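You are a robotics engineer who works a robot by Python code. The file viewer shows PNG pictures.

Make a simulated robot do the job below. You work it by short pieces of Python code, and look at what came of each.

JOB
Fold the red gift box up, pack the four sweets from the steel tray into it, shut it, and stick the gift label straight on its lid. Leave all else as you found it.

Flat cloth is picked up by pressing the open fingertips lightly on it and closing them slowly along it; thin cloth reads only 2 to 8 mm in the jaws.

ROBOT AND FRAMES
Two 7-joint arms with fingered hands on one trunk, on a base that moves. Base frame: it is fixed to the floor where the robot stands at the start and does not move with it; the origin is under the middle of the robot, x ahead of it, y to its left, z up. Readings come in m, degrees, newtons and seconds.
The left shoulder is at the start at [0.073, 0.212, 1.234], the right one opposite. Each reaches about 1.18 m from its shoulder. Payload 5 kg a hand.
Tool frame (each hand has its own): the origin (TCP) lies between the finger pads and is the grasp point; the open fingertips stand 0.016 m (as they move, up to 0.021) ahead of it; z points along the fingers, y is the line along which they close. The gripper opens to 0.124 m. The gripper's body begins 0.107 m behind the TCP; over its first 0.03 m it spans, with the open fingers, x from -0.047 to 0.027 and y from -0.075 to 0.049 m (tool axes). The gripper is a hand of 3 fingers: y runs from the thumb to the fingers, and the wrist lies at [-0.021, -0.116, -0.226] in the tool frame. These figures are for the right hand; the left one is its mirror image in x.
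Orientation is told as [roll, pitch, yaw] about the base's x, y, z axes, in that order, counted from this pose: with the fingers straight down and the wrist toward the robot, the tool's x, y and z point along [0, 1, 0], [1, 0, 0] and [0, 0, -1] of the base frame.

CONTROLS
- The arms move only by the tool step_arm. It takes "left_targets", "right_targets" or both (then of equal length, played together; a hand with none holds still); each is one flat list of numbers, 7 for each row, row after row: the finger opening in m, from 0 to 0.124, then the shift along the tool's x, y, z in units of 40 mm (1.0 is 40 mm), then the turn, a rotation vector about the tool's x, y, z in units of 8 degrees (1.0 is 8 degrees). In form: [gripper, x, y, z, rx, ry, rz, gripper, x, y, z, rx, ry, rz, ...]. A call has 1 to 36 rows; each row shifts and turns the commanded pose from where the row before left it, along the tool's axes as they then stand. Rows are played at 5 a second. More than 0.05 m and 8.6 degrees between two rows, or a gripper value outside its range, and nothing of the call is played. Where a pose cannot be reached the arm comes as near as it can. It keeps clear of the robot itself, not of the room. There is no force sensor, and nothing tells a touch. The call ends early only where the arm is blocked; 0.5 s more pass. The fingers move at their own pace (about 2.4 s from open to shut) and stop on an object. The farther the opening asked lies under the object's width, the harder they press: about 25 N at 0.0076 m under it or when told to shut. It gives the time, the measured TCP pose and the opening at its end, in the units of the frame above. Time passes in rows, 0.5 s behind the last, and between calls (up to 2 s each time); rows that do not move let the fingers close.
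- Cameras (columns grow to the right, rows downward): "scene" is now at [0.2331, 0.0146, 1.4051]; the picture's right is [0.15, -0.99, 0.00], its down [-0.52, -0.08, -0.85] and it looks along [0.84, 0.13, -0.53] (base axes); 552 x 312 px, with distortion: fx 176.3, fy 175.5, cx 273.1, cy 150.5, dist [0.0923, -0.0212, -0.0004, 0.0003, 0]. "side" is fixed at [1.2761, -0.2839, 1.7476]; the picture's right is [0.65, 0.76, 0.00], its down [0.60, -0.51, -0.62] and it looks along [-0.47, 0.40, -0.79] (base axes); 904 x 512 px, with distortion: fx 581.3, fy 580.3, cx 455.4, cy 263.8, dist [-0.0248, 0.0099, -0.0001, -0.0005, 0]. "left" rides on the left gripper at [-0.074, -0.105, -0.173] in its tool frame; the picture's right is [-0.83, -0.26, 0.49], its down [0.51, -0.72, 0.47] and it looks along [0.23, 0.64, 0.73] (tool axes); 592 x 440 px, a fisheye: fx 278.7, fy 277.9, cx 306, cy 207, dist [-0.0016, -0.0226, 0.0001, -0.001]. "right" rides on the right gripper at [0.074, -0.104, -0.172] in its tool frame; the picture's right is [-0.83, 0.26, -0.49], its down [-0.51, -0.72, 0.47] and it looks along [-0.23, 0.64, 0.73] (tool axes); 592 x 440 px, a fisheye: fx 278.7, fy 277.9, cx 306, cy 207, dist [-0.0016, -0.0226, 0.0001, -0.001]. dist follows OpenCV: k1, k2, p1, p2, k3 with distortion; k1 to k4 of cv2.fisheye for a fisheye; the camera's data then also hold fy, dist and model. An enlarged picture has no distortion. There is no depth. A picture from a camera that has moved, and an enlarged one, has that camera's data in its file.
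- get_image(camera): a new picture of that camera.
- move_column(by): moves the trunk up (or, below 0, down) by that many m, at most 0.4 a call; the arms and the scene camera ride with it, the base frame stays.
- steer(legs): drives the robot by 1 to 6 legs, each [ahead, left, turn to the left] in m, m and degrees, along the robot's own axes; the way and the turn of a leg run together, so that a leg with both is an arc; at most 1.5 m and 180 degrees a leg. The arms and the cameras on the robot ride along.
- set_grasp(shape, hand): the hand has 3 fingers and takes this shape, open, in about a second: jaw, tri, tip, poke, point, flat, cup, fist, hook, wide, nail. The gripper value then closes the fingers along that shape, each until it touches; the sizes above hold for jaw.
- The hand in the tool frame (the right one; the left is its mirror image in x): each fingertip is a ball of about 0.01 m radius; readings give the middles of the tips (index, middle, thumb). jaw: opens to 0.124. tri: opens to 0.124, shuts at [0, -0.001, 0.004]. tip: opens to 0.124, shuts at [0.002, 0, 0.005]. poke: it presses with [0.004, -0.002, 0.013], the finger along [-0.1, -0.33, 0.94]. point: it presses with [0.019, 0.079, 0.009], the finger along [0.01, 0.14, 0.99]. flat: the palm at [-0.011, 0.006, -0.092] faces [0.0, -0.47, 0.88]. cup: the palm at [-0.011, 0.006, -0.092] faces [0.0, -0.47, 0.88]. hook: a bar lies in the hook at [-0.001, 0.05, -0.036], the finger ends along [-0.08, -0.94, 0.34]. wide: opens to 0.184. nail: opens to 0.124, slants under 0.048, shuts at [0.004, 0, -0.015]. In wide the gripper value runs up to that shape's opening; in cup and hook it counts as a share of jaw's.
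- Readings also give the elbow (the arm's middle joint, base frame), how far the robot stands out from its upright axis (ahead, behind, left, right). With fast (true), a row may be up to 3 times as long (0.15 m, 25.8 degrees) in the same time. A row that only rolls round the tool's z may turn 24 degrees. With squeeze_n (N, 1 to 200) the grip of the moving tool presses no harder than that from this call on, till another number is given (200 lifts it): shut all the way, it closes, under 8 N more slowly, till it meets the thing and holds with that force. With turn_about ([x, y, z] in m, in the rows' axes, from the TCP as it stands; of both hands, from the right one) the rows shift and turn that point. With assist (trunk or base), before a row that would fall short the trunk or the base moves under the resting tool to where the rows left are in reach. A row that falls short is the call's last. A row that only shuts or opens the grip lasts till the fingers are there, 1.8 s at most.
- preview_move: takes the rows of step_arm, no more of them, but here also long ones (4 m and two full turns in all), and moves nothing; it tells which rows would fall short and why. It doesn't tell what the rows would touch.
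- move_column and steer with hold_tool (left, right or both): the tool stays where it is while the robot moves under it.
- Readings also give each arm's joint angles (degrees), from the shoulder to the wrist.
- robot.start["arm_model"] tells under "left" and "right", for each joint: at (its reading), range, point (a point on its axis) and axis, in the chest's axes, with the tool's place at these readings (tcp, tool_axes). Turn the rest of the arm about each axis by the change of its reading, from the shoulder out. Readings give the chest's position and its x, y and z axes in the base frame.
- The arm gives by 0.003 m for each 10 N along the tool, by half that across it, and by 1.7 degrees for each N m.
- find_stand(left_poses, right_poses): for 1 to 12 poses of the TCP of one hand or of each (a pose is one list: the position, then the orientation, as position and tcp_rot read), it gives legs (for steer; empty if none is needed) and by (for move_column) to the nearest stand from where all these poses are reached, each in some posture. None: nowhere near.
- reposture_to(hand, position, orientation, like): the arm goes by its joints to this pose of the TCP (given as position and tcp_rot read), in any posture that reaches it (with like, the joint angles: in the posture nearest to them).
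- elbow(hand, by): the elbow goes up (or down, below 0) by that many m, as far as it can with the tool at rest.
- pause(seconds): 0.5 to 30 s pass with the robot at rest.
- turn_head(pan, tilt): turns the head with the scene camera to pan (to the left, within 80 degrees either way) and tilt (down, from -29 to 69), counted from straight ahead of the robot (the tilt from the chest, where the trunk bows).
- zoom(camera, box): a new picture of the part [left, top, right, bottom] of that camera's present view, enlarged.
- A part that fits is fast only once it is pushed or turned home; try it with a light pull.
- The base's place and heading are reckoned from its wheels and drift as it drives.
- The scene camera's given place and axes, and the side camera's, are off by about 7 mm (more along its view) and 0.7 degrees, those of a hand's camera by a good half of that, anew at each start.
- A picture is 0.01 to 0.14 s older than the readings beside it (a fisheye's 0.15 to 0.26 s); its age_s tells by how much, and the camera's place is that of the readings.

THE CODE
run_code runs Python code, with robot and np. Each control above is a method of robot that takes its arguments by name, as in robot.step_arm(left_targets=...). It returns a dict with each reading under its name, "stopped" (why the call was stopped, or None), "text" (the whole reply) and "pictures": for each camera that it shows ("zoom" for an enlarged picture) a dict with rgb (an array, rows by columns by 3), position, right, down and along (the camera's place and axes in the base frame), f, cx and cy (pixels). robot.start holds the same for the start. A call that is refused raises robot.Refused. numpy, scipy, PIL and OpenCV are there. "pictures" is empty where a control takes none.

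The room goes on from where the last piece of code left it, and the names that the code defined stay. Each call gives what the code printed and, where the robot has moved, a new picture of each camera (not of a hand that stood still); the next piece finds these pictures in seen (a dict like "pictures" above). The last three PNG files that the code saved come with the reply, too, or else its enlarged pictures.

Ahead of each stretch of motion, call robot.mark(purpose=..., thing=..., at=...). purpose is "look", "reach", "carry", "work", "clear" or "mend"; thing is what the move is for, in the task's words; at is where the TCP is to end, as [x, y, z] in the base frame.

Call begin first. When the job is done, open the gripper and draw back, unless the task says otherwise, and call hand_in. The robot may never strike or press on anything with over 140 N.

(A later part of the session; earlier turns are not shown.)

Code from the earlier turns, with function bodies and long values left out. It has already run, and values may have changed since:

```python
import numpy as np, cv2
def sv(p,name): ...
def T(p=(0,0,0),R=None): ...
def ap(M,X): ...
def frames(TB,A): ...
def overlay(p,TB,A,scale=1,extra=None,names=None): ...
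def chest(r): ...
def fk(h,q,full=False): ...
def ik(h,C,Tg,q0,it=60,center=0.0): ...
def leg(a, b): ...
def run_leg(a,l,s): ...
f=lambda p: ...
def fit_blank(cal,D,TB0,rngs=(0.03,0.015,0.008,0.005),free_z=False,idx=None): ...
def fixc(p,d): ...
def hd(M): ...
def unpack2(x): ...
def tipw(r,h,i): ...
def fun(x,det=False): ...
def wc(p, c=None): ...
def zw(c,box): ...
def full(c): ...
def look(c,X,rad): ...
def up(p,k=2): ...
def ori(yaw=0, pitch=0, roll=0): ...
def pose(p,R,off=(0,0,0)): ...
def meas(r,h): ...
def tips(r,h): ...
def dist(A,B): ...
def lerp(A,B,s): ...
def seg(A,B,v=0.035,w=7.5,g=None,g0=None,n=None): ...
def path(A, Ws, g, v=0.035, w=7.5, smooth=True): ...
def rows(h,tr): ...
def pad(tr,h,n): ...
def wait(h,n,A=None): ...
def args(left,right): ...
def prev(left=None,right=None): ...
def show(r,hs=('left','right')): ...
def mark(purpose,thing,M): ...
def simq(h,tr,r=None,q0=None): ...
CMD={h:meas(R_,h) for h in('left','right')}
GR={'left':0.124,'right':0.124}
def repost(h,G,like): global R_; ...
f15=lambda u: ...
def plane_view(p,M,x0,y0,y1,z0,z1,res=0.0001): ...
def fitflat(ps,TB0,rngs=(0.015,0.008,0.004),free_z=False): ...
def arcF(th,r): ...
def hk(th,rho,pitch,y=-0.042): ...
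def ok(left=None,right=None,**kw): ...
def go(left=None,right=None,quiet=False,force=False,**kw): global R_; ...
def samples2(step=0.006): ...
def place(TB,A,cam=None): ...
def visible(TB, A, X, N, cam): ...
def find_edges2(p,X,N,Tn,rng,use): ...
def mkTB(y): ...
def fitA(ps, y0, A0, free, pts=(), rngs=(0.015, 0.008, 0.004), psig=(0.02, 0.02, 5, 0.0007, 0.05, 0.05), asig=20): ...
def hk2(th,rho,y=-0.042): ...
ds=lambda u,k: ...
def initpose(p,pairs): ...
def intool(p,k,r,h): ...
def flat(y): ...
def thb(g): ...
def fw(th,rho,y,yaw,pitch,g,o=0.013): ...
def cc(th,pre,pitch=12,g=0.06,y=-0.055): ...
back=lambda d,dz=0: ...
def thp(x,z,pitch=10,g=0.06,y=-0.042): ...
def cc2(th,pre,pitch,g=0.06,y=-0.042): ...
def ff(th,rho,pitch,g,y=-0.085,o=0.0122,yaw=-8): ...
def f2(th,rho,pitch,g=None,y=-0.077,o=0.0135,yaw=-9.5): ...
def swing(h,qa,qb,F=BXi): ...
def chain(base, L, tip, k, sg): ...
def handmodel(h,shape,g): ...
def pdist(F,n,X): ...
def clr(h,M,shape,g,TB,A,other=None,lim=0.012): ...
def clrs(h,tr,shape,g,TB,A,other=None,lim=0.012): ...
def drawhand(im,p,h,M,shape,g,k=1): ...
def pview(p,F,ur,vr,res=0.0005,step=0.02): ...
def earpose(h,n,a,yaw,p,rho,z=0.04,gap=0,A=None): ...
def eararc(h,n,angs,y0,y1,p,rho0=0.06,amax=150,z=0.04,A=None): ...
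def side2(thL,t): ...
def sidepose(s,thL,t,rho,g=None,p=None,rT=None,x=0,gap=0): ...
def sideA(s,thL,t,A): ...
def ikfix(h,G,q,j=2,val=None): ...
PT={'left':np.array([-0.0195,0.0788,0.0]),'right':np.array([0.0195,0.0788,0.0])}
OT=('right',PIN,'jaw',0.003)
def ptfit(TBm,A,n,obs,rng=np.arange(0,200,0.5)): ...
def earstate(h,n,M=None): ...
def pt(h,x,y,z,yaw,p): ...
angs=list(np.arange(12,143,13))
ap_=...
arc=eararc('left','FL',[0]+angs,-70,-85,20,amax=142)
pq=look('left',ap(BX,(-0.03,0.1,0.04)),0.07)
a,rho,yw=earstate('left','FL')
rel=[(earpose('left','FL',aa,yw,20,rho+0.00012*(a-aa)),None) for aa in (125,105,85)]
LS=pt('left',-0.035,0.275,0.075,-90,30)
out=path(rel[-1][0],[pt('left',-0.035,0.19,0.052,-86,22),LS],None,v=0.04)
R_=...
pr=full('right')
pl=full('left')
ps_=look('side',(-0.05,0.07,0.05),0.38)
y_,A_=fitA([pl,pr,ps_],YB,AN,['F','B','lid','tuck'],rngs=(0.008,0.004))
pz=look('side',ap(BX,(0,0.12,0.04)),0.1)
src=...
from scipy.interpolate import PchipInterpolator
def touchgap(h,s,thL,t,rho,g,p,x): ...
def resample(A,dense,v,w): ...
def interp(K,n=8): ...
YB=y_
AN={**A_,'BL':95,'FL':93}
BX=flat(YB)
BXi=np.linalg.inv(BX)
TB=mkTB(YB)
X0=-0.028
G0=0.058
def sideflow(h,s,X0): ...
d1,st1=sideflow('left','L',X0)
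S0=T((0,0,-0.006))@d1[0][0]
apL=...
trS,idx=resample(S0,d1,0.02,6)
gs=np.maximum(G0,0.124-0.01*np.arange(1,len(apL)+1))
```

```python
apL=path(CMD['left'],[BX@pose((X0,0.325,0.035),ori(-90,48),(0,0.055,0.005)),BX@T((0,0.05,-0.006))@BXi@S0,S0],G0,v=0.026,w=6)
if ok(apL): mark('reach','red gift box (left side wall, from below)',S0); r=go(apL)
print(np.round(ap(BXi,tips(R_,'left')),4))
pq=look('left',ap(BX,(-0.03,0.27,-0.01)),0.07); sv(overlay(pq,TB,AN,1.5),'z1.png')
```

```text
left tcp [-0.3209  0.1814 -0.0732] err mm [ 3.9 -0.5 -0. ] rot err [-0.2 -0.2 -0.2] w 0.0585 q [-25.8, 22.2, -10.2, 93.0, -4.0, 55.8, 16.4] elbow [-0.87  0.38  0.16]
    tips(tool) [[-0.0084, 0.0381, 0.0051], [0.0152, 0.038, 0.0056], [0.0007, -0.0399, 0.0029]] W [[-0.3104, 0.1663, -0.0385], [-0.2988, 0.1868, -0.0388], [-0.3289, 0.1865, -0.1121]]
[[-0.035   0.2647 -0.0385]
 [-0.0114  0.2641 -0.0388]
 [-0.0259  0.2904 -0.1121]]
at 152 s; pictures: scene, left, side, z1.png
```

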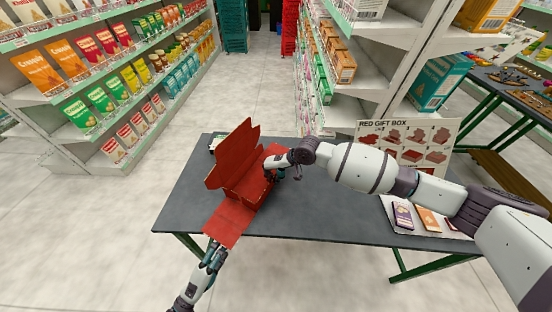

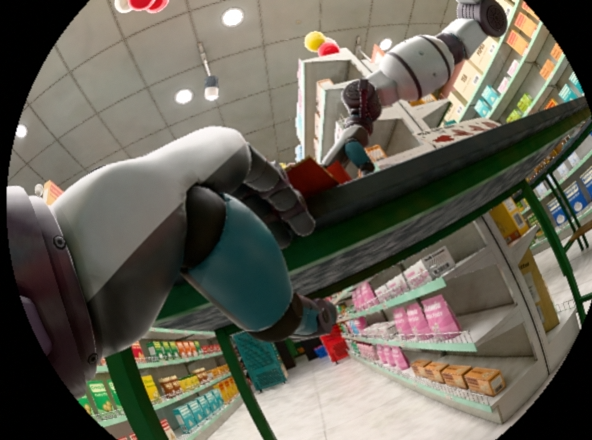

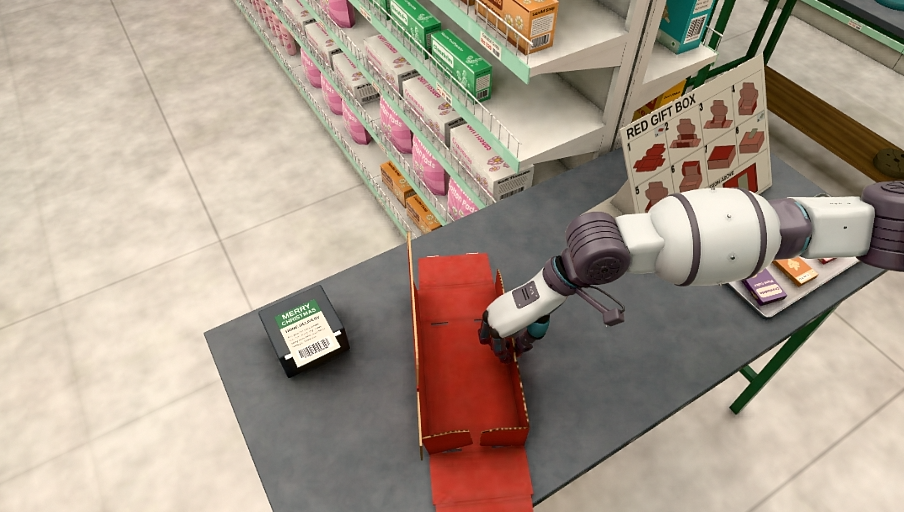

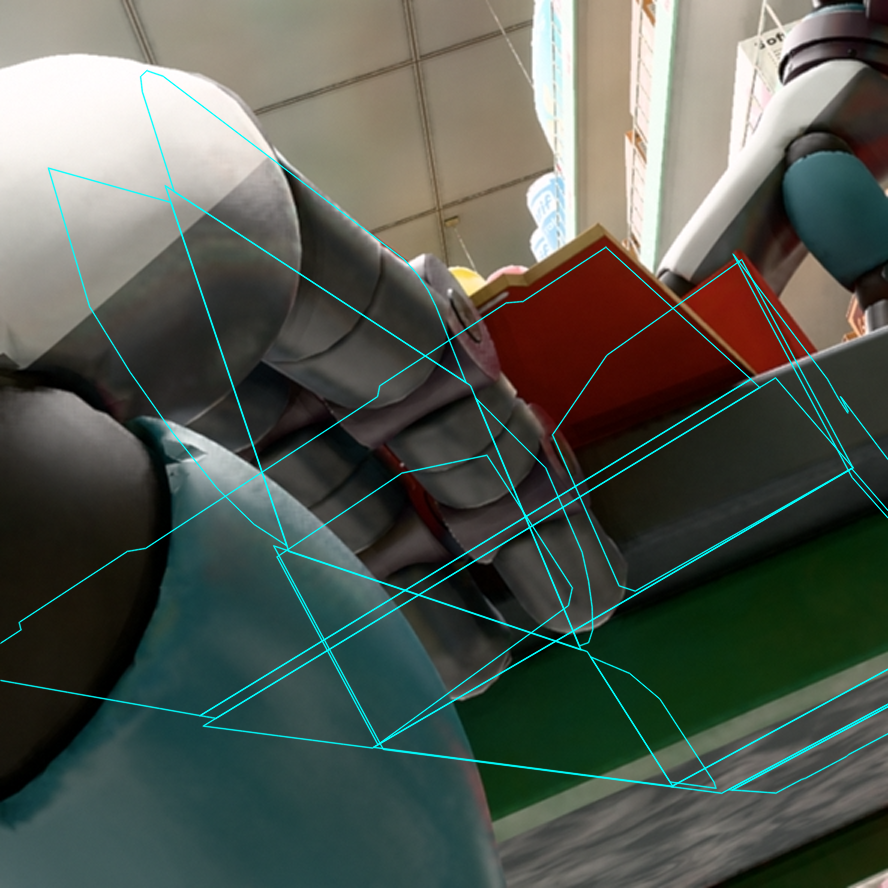

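```python
print([tuple(np.round(st1[k])) for k in idx])
part=trS[:12]
if ok(part): mark('work','red gift box (left side wall up)',trS[-1][0]); r=go(part)
print(np.round(ap(BXi,tips(R_,'left')),4))
A2=sideA('L',50,85,AN)
pr=full('right'); pz=look('right',ap(BX,(0,0.15,0.06)),0.13); sv(overlay(pz,TB,A2,1.5),'z1.png')
pq=look('left',ap(BX,(-0.03,0.16,0.07)),0.1); sv(overlay(pq,TB,A2,1.5),'z2.png')
```

```text
[(np.float64(6.0), np.float64(5.0)), (np.float64(8.0), np.float64(8.0)), (np.float64(14.0), np.float64(12.0)), (np.float64(19.0), np.float64(17.0)), (np.float64(22.0), np.float64(20.0)), (np.float64(26.0), np.float64(24.0)), (np.float64(36.0), np.float64(36.0)), (np.float64(40.0), np.float64(42.0)), (np.float64(43.0), np.float64(48.0)), (np.float64(46.0), np.float64(54.0)), (np.float64(49.0), np.float64(65.0)), (np.float64(50.0), np.float64(85.0)), (np.float64(57.0), np.float64(86.0)), (np.float64(64.0), np.float64(88.0)), (np.float64(68.0), np.float64(89.0)), (np.float64(75.0), np.float64(90.0)), (np.float64(81.0), np.float64(92.0)), (np.float64(86.0), np.float64(96.0)), (np.float64(88.0), np.float64(98.0))]
left tcp [-0.2167  0.1247  0.0765] err mm [ 2.8 -0.8  2.5] rot err [ 0.2 -0.3  0.1] w 0.0593 q [-21.3, 23.9, -11.5, 114.4, -3.4, 29.6, 18.3] elbow [-0.84  0.39  0.15]
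    tips(tool) [[-0.0084, 0.0392, 0.0046], [0.0156, 0.0385, 0.0042], [0.0007, -0.0399, 0.0029]] W [[-0.2057, 0.1092, 0.112], [-0.195, 0.1306, 0.1116], [-0.2253, 0.1303, 0.0378]]
[[-0.036   0.1454  0.112 ]
 [-0.012   0.146   0.1116]
 [-0.0266  0.1726  0.0378]]
at 155 s; pictures: scene, left, side, z1.png, z2.png
```

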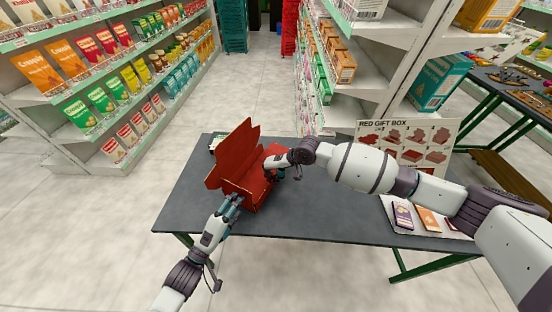

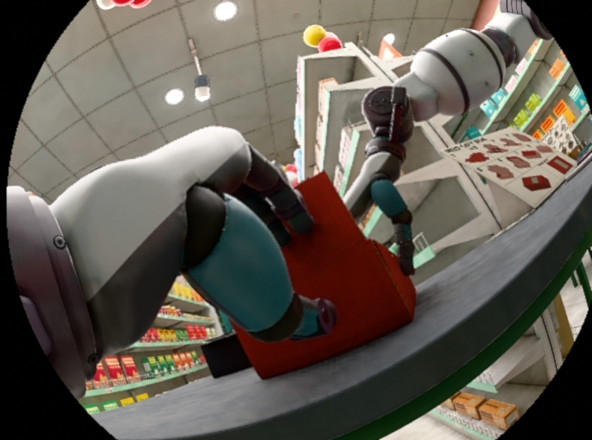

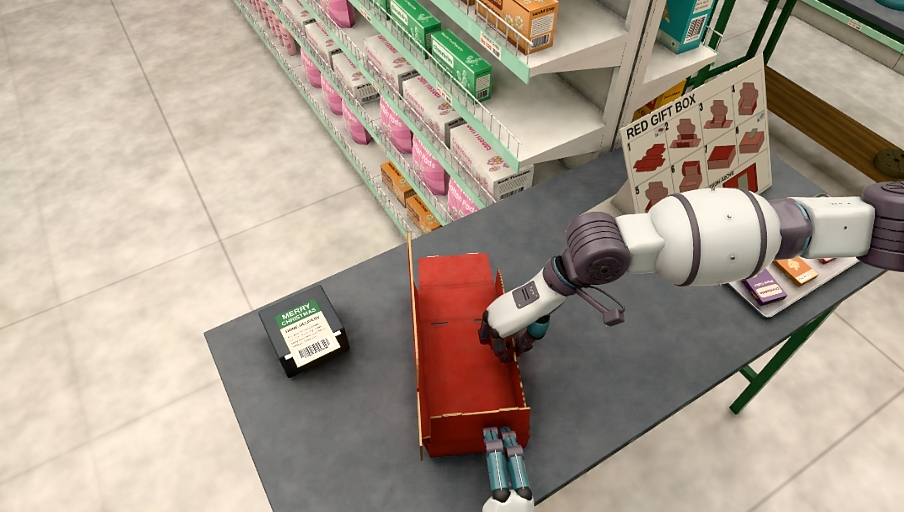

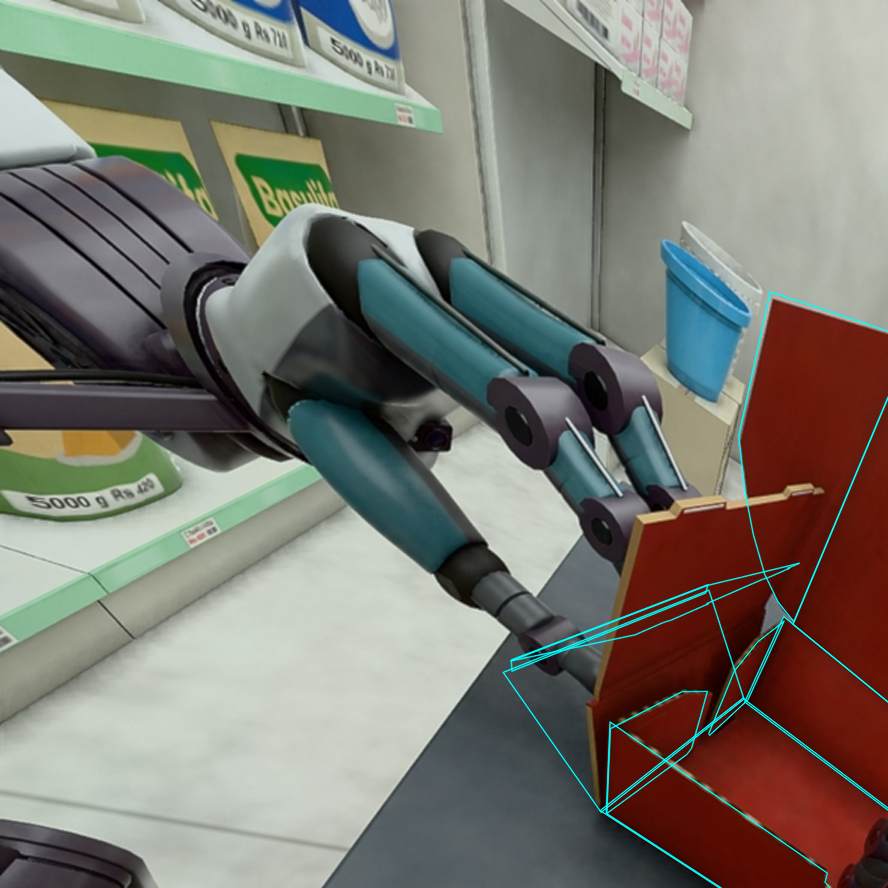

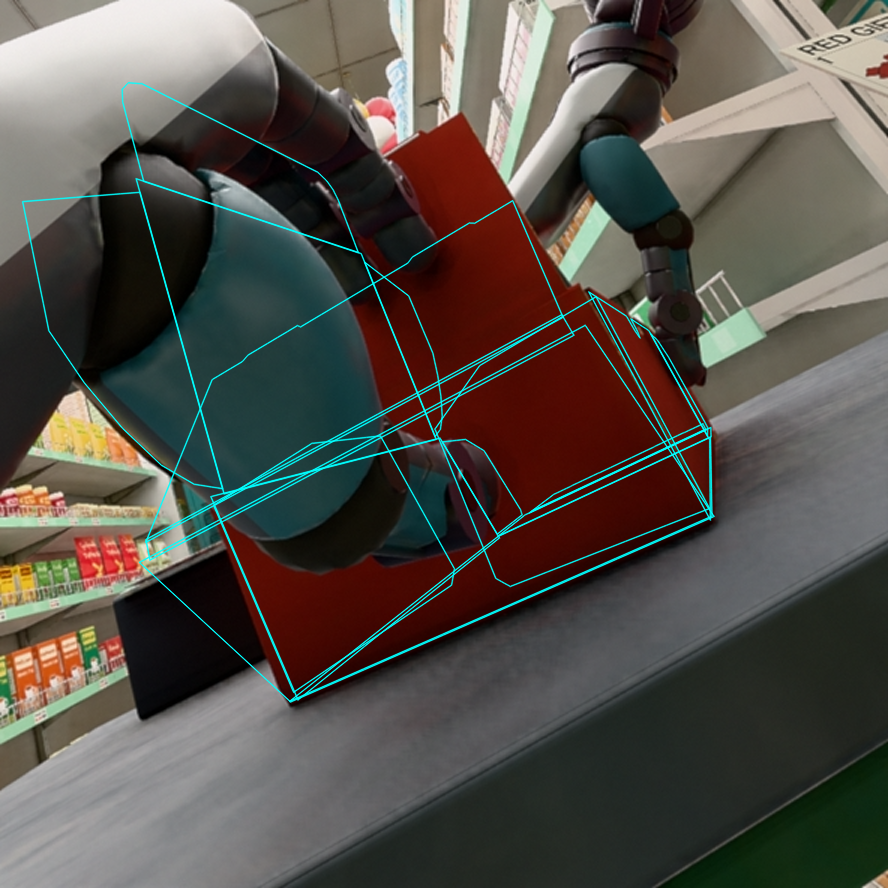

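```python
pl=full('left'); ps_=look('side',ap(BX,(0,0.1,0.05)),0.2)
pts_=[(pz,'Li',(72.8,69.8,0),ds((643,521),1.5)),(pz,'L',(75,76.6,0),ds((594,706),1.5)),(pq,'Li',(72.8,69.8,-2),ds((460,115),1.5)),(pq,'L',(75,76.6,-2),ds((579,283),1.5))]
y_,A_=fitA([pl,pr,ps_],YB,{**AN,'L':80,'Ls':8,'Li':8},['F','B','lid','L','Ls','Li'],pts=pts_,rngs=(0.006,0.004))
sv(overlay(pz,mkTB(y_),A_,1.5),'z1.png'); sv(overlay(ps_,mkTB(y_),A_,1),'z2.png')
F=frames(mkTB(y_),A_)['Li']; print(np.round(ap(np.linalg.inv(F),tips(R_,'left')),4))
```

```text
pose [-0.0613  0.0733 62.1273 -0.0007 -0.0017  0.0319] n [136, 118, 166] med 0.72 {'F': (88.7, 0.4), 'B': (82.3, 0.4), 'lid': (10.4, 0.6), 'L': (84.8, 0.7), 'Ls': (0.3, 9.2), 'Li': (12.9, 9.5)}
[[ 0.0306  0.0358 -0.0144]
 [ 0.0301  0.0118 -0.0149]
 [-0.0467  0.0263 -0.031 ]]
at 155 s; pictures: z1.png, z2.png
```

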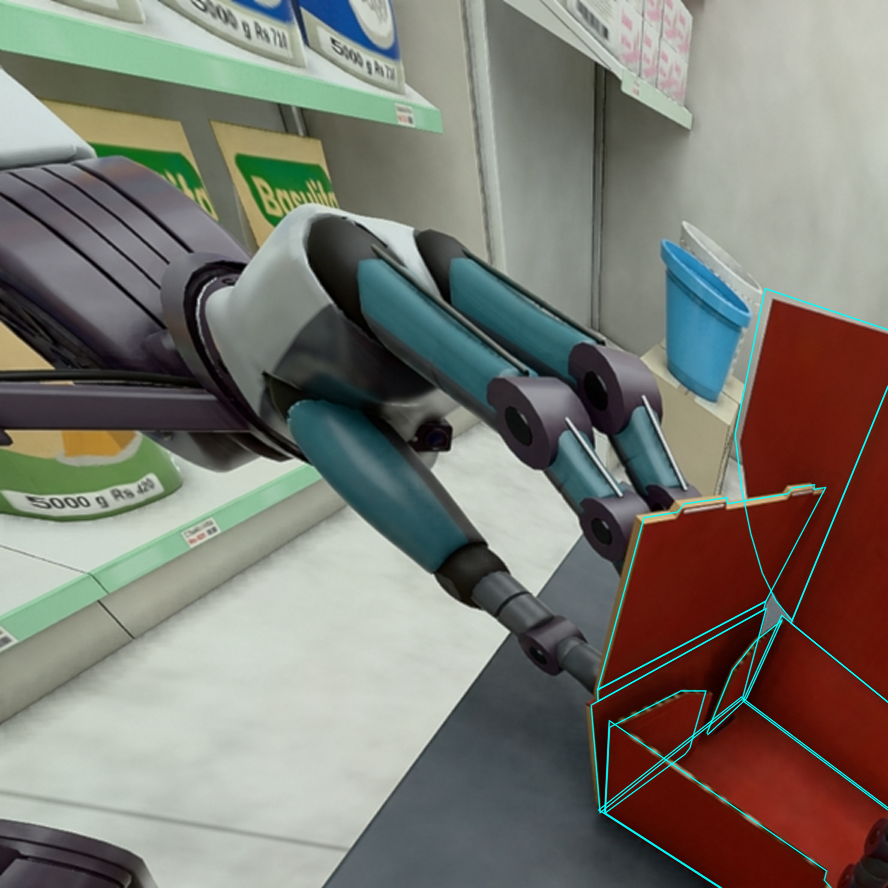

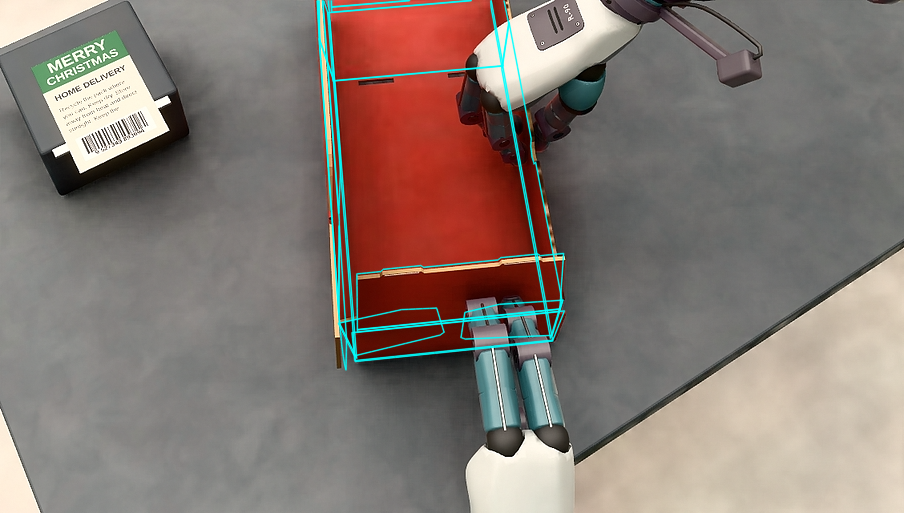

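```python
AN={**AN,'F':A_['F'],'B':A_['B'],'lid':A_['lid']}
def roll1(s,X0,K,g):
    d=[];st=[]
    for thL,t,rho,p in interp(K,4)[1:]:
        d.append((sidepose(s,thL,t,rho,g,p,x=X0)[0],g)); st.append((thL,t))
    return d,st
def roll2(s,X0,K):
    d=[];st=[]
    for thL,t,rho,rT in interp(K,4)[1:]:
        M,g,p=sidepose(s,thL,t,rho,rT=rT,x=X0); d.append((M,g)); st.append((thL,t))
    return d,st
print(sidepose('L',90,95,0.053,rT=0.05,x=X0)[1:],sidepose('L',90,75,0.055,rT=0.055,x=X0)[1:])
d2,st2=roll1('L',X0,[(85,13,0.030,70.7),(86,14,0.044,63),(89,24,0.055,55),(90,50,0.056,47),(90,75,0.055,40),(90,95,0.053,30.5)],G0)
tr2,idx=resample(CMD['left'],d2,0.018,5.5)
clrs('left',tr2,'jaw',G0,TB,[sideA('L',*st2[k],AN) for k in idx],OT,0.005)
if ok(tr2): mark('work','red gift box (left inner wall over)',tr2[-1][0]); r=go(tr2)
print(np.round(ap(BXi,tips(R_,'left')),4))
A2=sideA('L',90,95,AN)
pz=look('right',ap(BX,(0,0.11,0.06)),0.11); sv(overlay(pz,TB,A2,1.5),'z1.png')
pq=look('left',ap(BX,(-0.03,0.12,0.06)),0.1); sv(overlay(pq,TB,A2,1.5),'z2.png')
```

```text
(np.float64(0.05914006845914831), np.float64(28.764469100119488)) (np.float64(0.06315792912926022), np.float64(38.796546472306986))
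  row 0 {'Li/indextip': 1, 'Li/middletip': 1}
  row 1 {'Li/indextip': 1, 'Li/middletip': 0}
  row 2 {'Li/indextip': 3, 'Li/middletip': 3}
  row 3 {'Li/indextip': 1, 'Li/middletip': 0}
  row 4 {'L/thumbtip': 2, 'Ls/thumbtip': 4, 'Li/indextip': 3, 'Li/middletip': 3}
  row 5 {'FL/thumbtip': 1, 'L/thumbtip': -5, 'Li/indextip': 3, 'Li/middletip': 3}
  row 6 {'FL/thumbtip': 1, 'L/thumbtip': -5, 'Li/indextip': 1, 'Li/middletip': 0}
  row 7 {'FL/thumbtip': 3, 'L/thumbtip': -2, 'Li/indextip': 0, 'Li/middletip': 0}
left tcp [-0.1665  0.0988  0.0718] err mm [0.6 1.2 1.9] rot err [0.2 0.2 0.1] w 0.0581 q [-1.5, 39.3, -26.4, 129.8, 6.7, -34.5, 24.2] elbow [-0.69  0.5   0.17]
    tips(tool) [[-0.0083, 0.036, 0.005], [0.0147, 0.0403, 0.0049], [0.0007, -0.0399, 0.0029]] W [[-0.1407, 0.0756, 0.0855], [-0.1266, 0.0942, 0.0878], [-0.1953, 0.115, 0.0492]]
[[-0.035   0.0722  0.0855]
 [-0.012   0.0686  0.0878]
 [-0.026   0.1389  0.0492]]
at 157 s; pictures: scene, left, side, z1.png, z2.png
```

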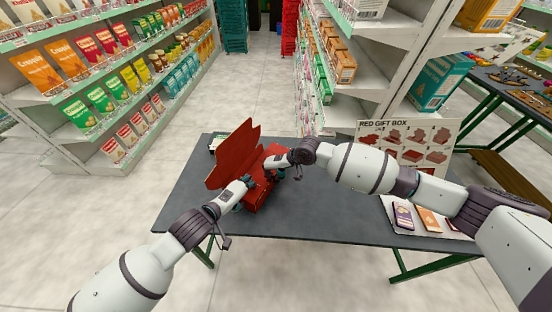

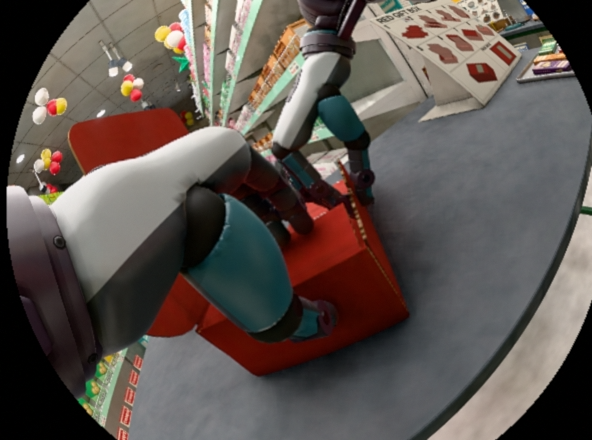

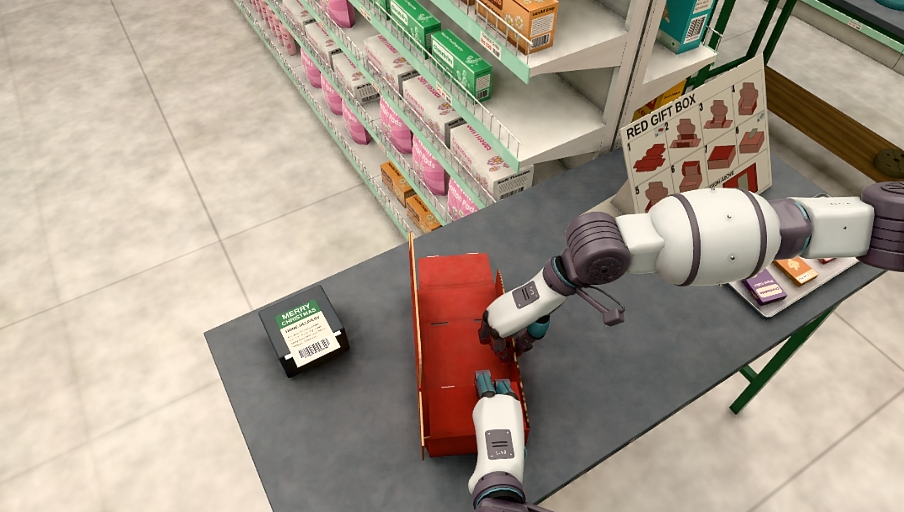

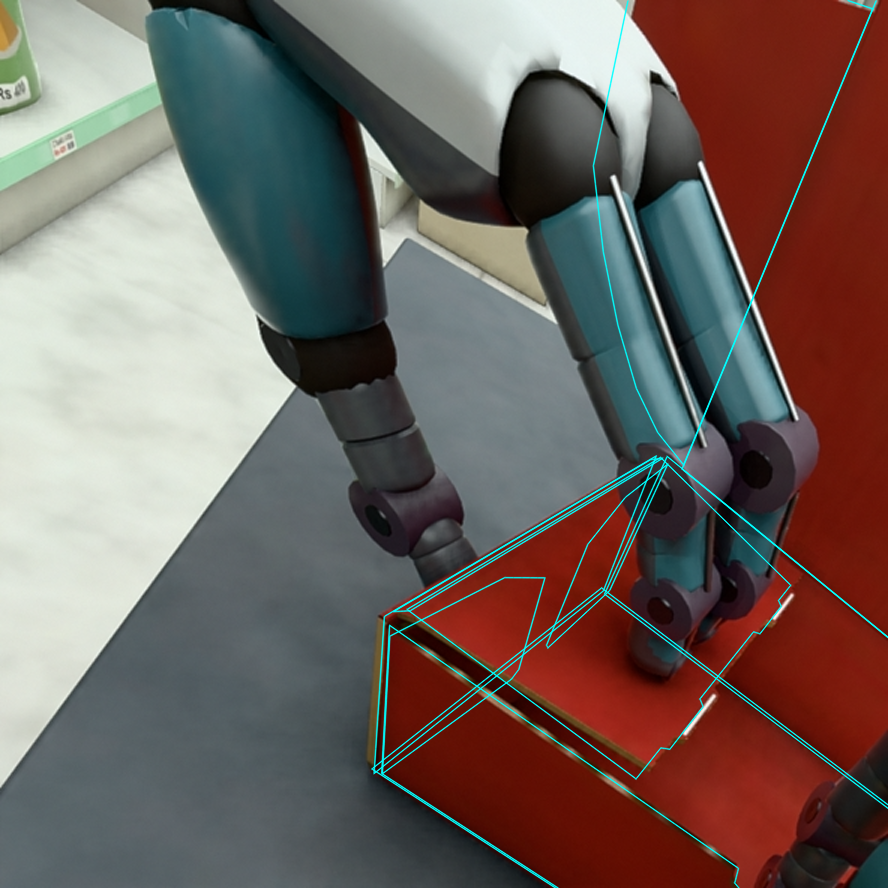

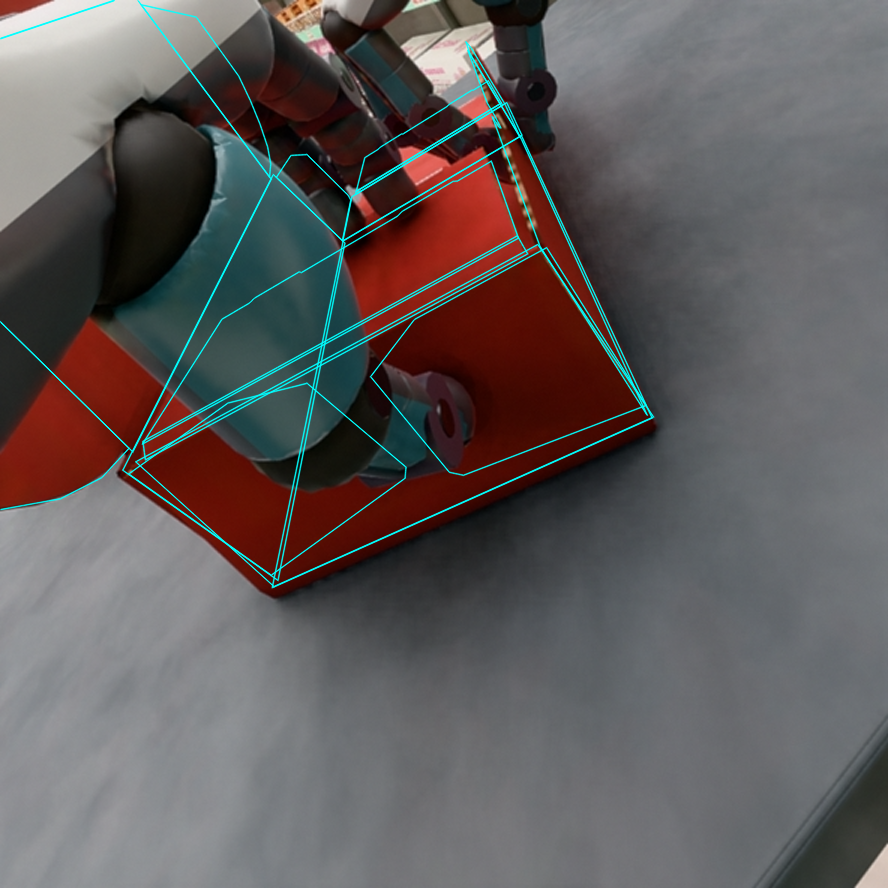

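```python
d3,st3=roll2('L',X0,[(90,95,0.053,0.051),(90,120,0.049,0.047),(90,140,0.046,0.044),(90,152,0.044,0.043)])
tr3,idx=resample(CMD['left'],d3,0.012,4)
print([(np.round(st3[k][1]),round(g,3)) for k,(M,g) in zip(idx,tr3)])
clrs('left',tr3,'jaw',G0,TB,[sideA('L',*st3[k],AN) for k in idx],OT,-0.002)
if ok(tr3): r=go(tr3,squeeze_n=25)
print(np.round(ap(BXi,tips(R_,'left')),4))
A2=sideA('L',90,152,AN)
pz=look('right',ap(BX,(0,0.11,0.05)),0.1); sv(overlay(pz,TB,A2,1.5),'z1.png'); sv(up(pz,1.5),'z2.png')
```

```text
[(np.float64(102.0), np.float64(0.056)), (np.float64(108.0), np.float64(0.054)), (np.float64(120.0), np.float64(0.05)), (np.float64(126.0), np.float64(0.046)), (np.float64(136.0), np.float64(0.041)), (np.float64(144.0), np.float64(0.035)), (np.float64(152.0), np.float64(0.028))]
left tcp [-0.1726  0.1025  0.0469] err mm [3.4 0.1 0.7] rot err [-0.1 -0.1  0.1] w 0.0381 q [15.3, 39.1, -34.7, 128.3, 22.7, -68.2, 21.9] elbow [-0.57  0.49  0.17]
    tips(tool) [[-0.008, 0.0281, 0.0049], [0.0159, 0.0305, 0.0054], [-0.0012, -0.0275, 0.003]] W [[-0.1513, 0.0821, 0.0436], [-0.138, 0.1021, 0.0432], [-0.1972, 0.1142, 0.0423]]
[[-0.0342  0.0847  0.0436]
 [-0.0103  0.0823  0.0432]
 [-0.0275  0.1403  0.0423]]
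at 160 s; pictures: scene, left, side, z1.png, z2.png
```

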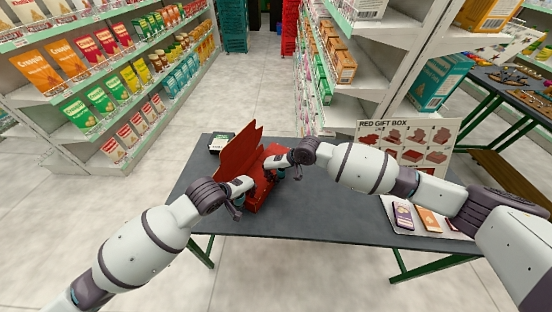

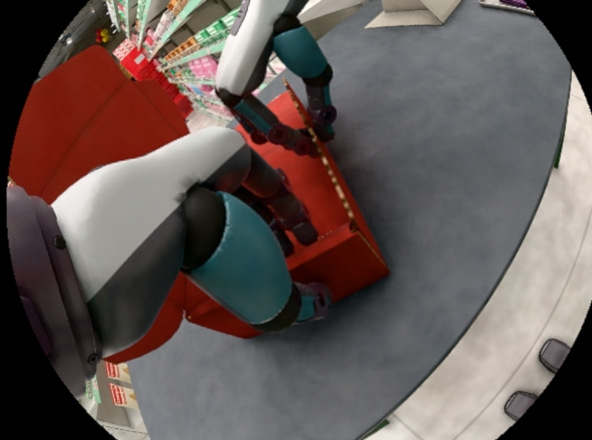

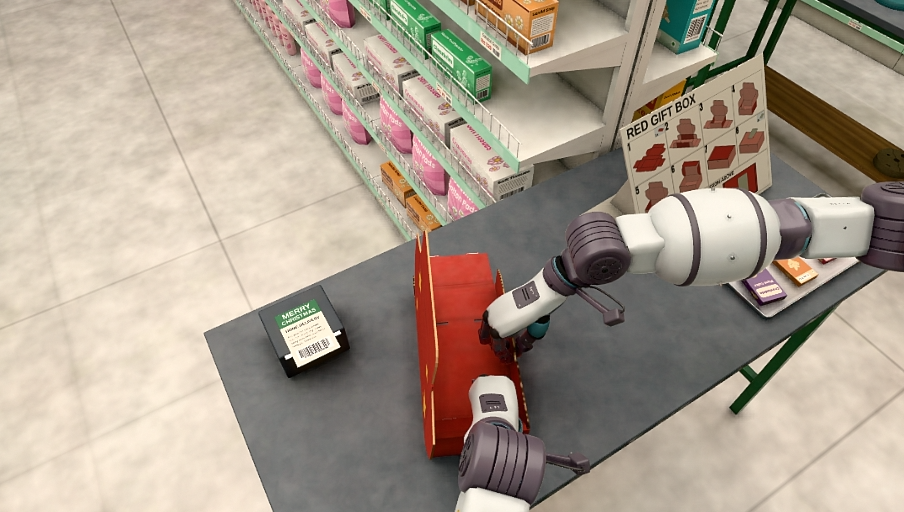

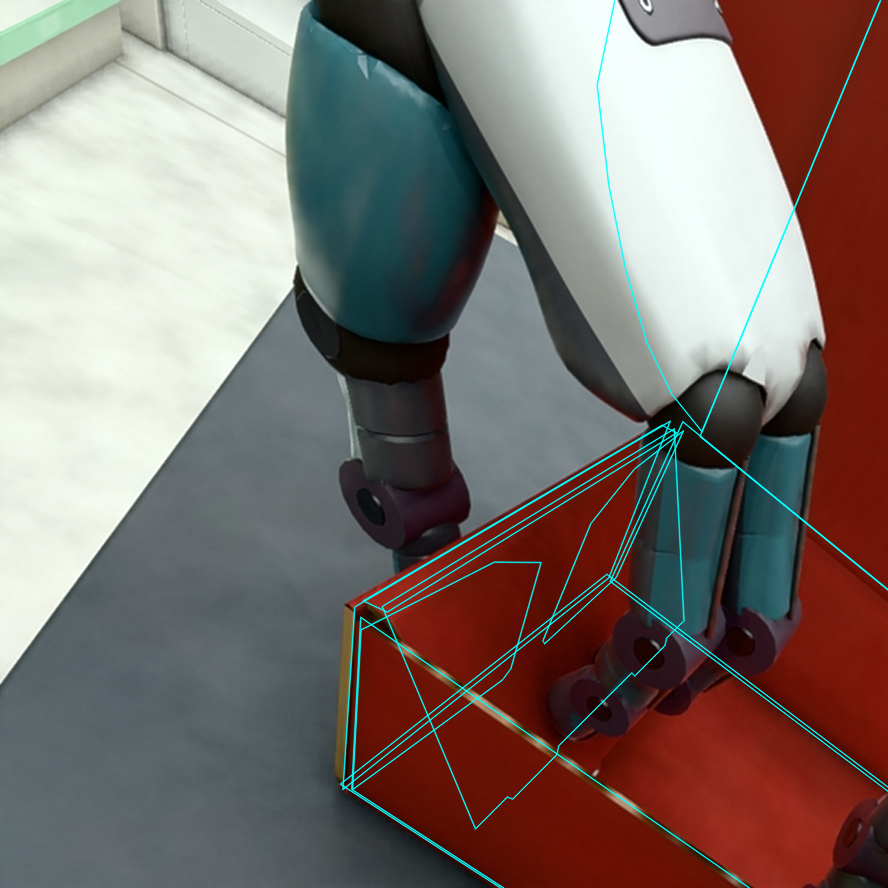

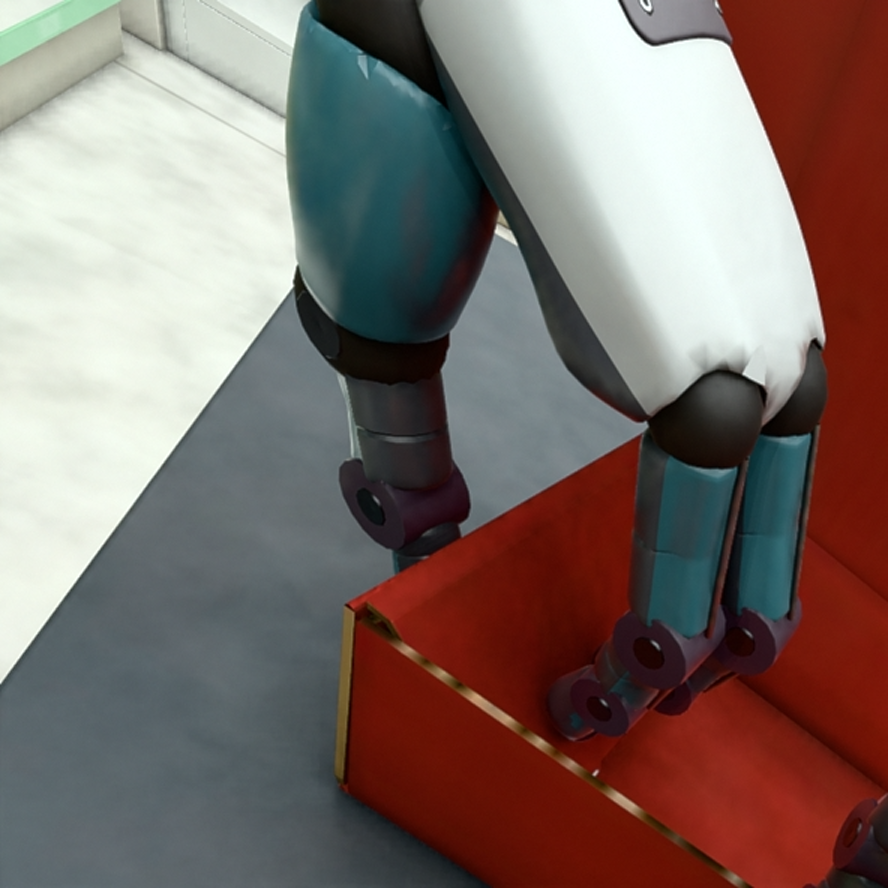

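```python
d4,st4=roll2('L',X0,[(90,152,0.044,0.043),(90,166,0.042,0.041),(90,180,0.041,0.038)])
tr4,idx=resample(CMD['left'],d4,0.004,2)
tr4=[(M,max(0.0,g-0.01)) for M,g in tr4]; tr4[-1]=(tr4[-1][0],0.0); tr4+=[(tr4[-1][0],0.0)]*2
print([round(g,3) for M,g in tr4],np.round((BXi@tr4[-1][0])[:3,3],4))
if ok(tr4): r=go(tr4,squeeze_n=25)
print(np.round(ap(BXi,tips(R_,'left')),4))
A2=sideA('L',90,180,{**AN,'B':90,'BL':90,'FL':90})
pz=look('right',ap(BX,(0,0.11,0.04)),0.1); sv(overlay(pz,TB,A2,1.5),'z1.png'); sv(up(pz,1.5),'z2.png')
```

```text
[np.float64(0.015), np.float64(0.01), np.float64(0.005), 0.0, 0.0, 0.0] [-0.028   0.1252  0.0392]
left tcp [-0.1817  0.1058  0.0423] err mm [ 2.4 -0.9  3.1] rot err [-0.2 -0.4  0.1] w 0.0245 q [17.4, 38.5, -35.7, 127.4, 25.2, -73.8, 21.7] elbow [-0.56  0.49  0.17]
    tips(tool) [[-0.0089, 0.0195, 0.0048], [0.0161, 0.0203, 0.0035], [-0.0013, -0.0175, 0.0015]] W [[-0.1688, 0.0889, 0.0368], [-0.1563, 0.1106, 0.0381], [-0.1978, 0.1129, 0.0413]]
[[-0.0365  0.1033  0.0368]
 [-0.0115  0.1025  0.0381]
 [-0.029   0.1402  0.0413]]
at 162 s; pictures: scene, left, side, z1.png, z2.png
```

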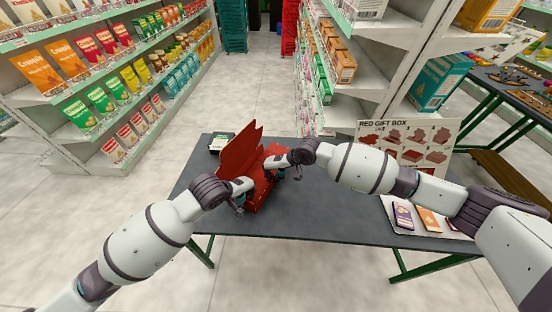

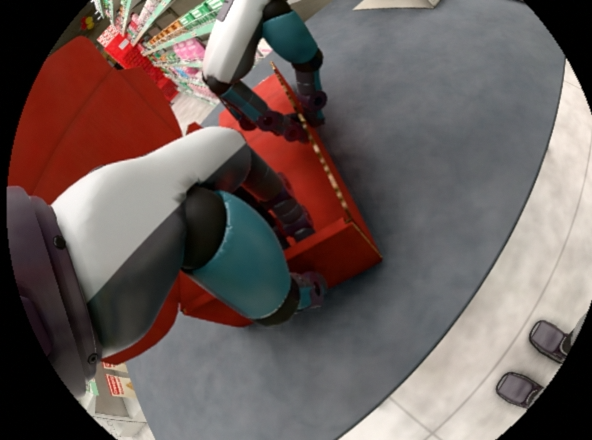

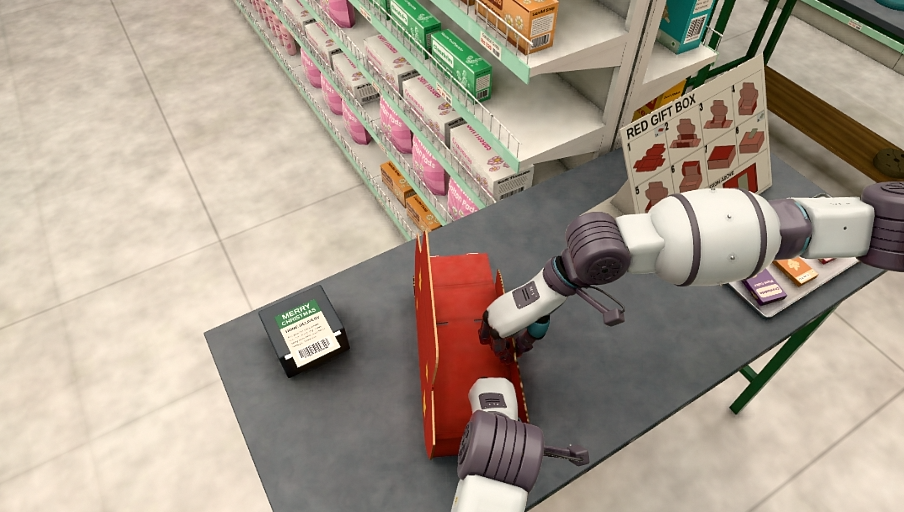

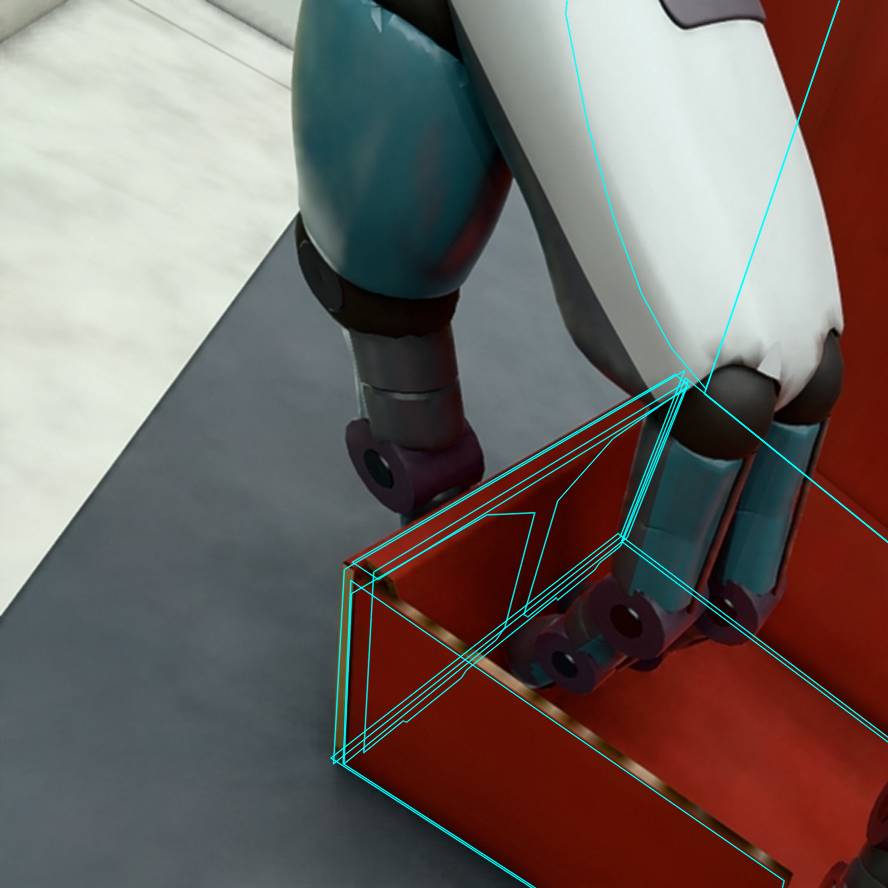

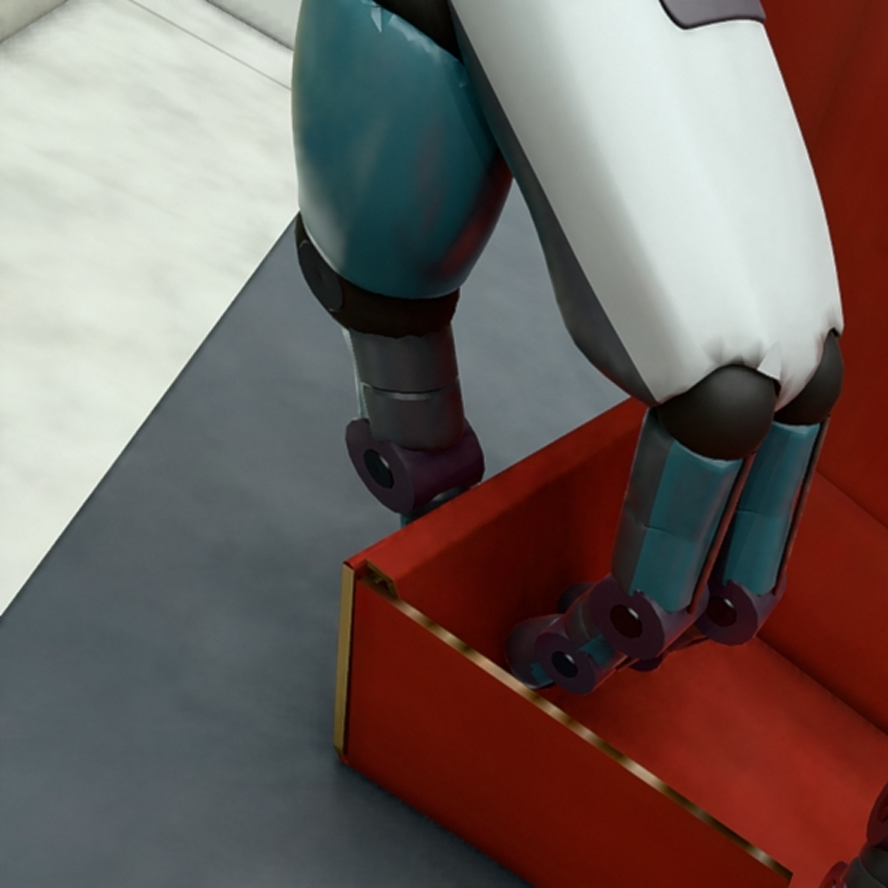

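```python
r=robot.get_image(camera='left'); print({k:v for k,v in r.items() if k not in('pictures','text')})
pz=look('right',ap(BX,(0.02,0.115,0.01)),0.05); sv(overlay(pz,TB,A2,1.5,names=['base','Li']),'z1.png')
ps_=look('side',ap(BX,(0.02,0.12,0.03)),0.06); sv(ps_,'z2.png')
pq=look('left',ap(BX,(-0.05,0.12,0.06)),0.04); sv(overlay(pq,TB,A2,1.5),'z3.png')
```

```text
{'stopped': None, 'taken': ''}
at 162 s; pictures: z1.png, z2.png, z3.png
```

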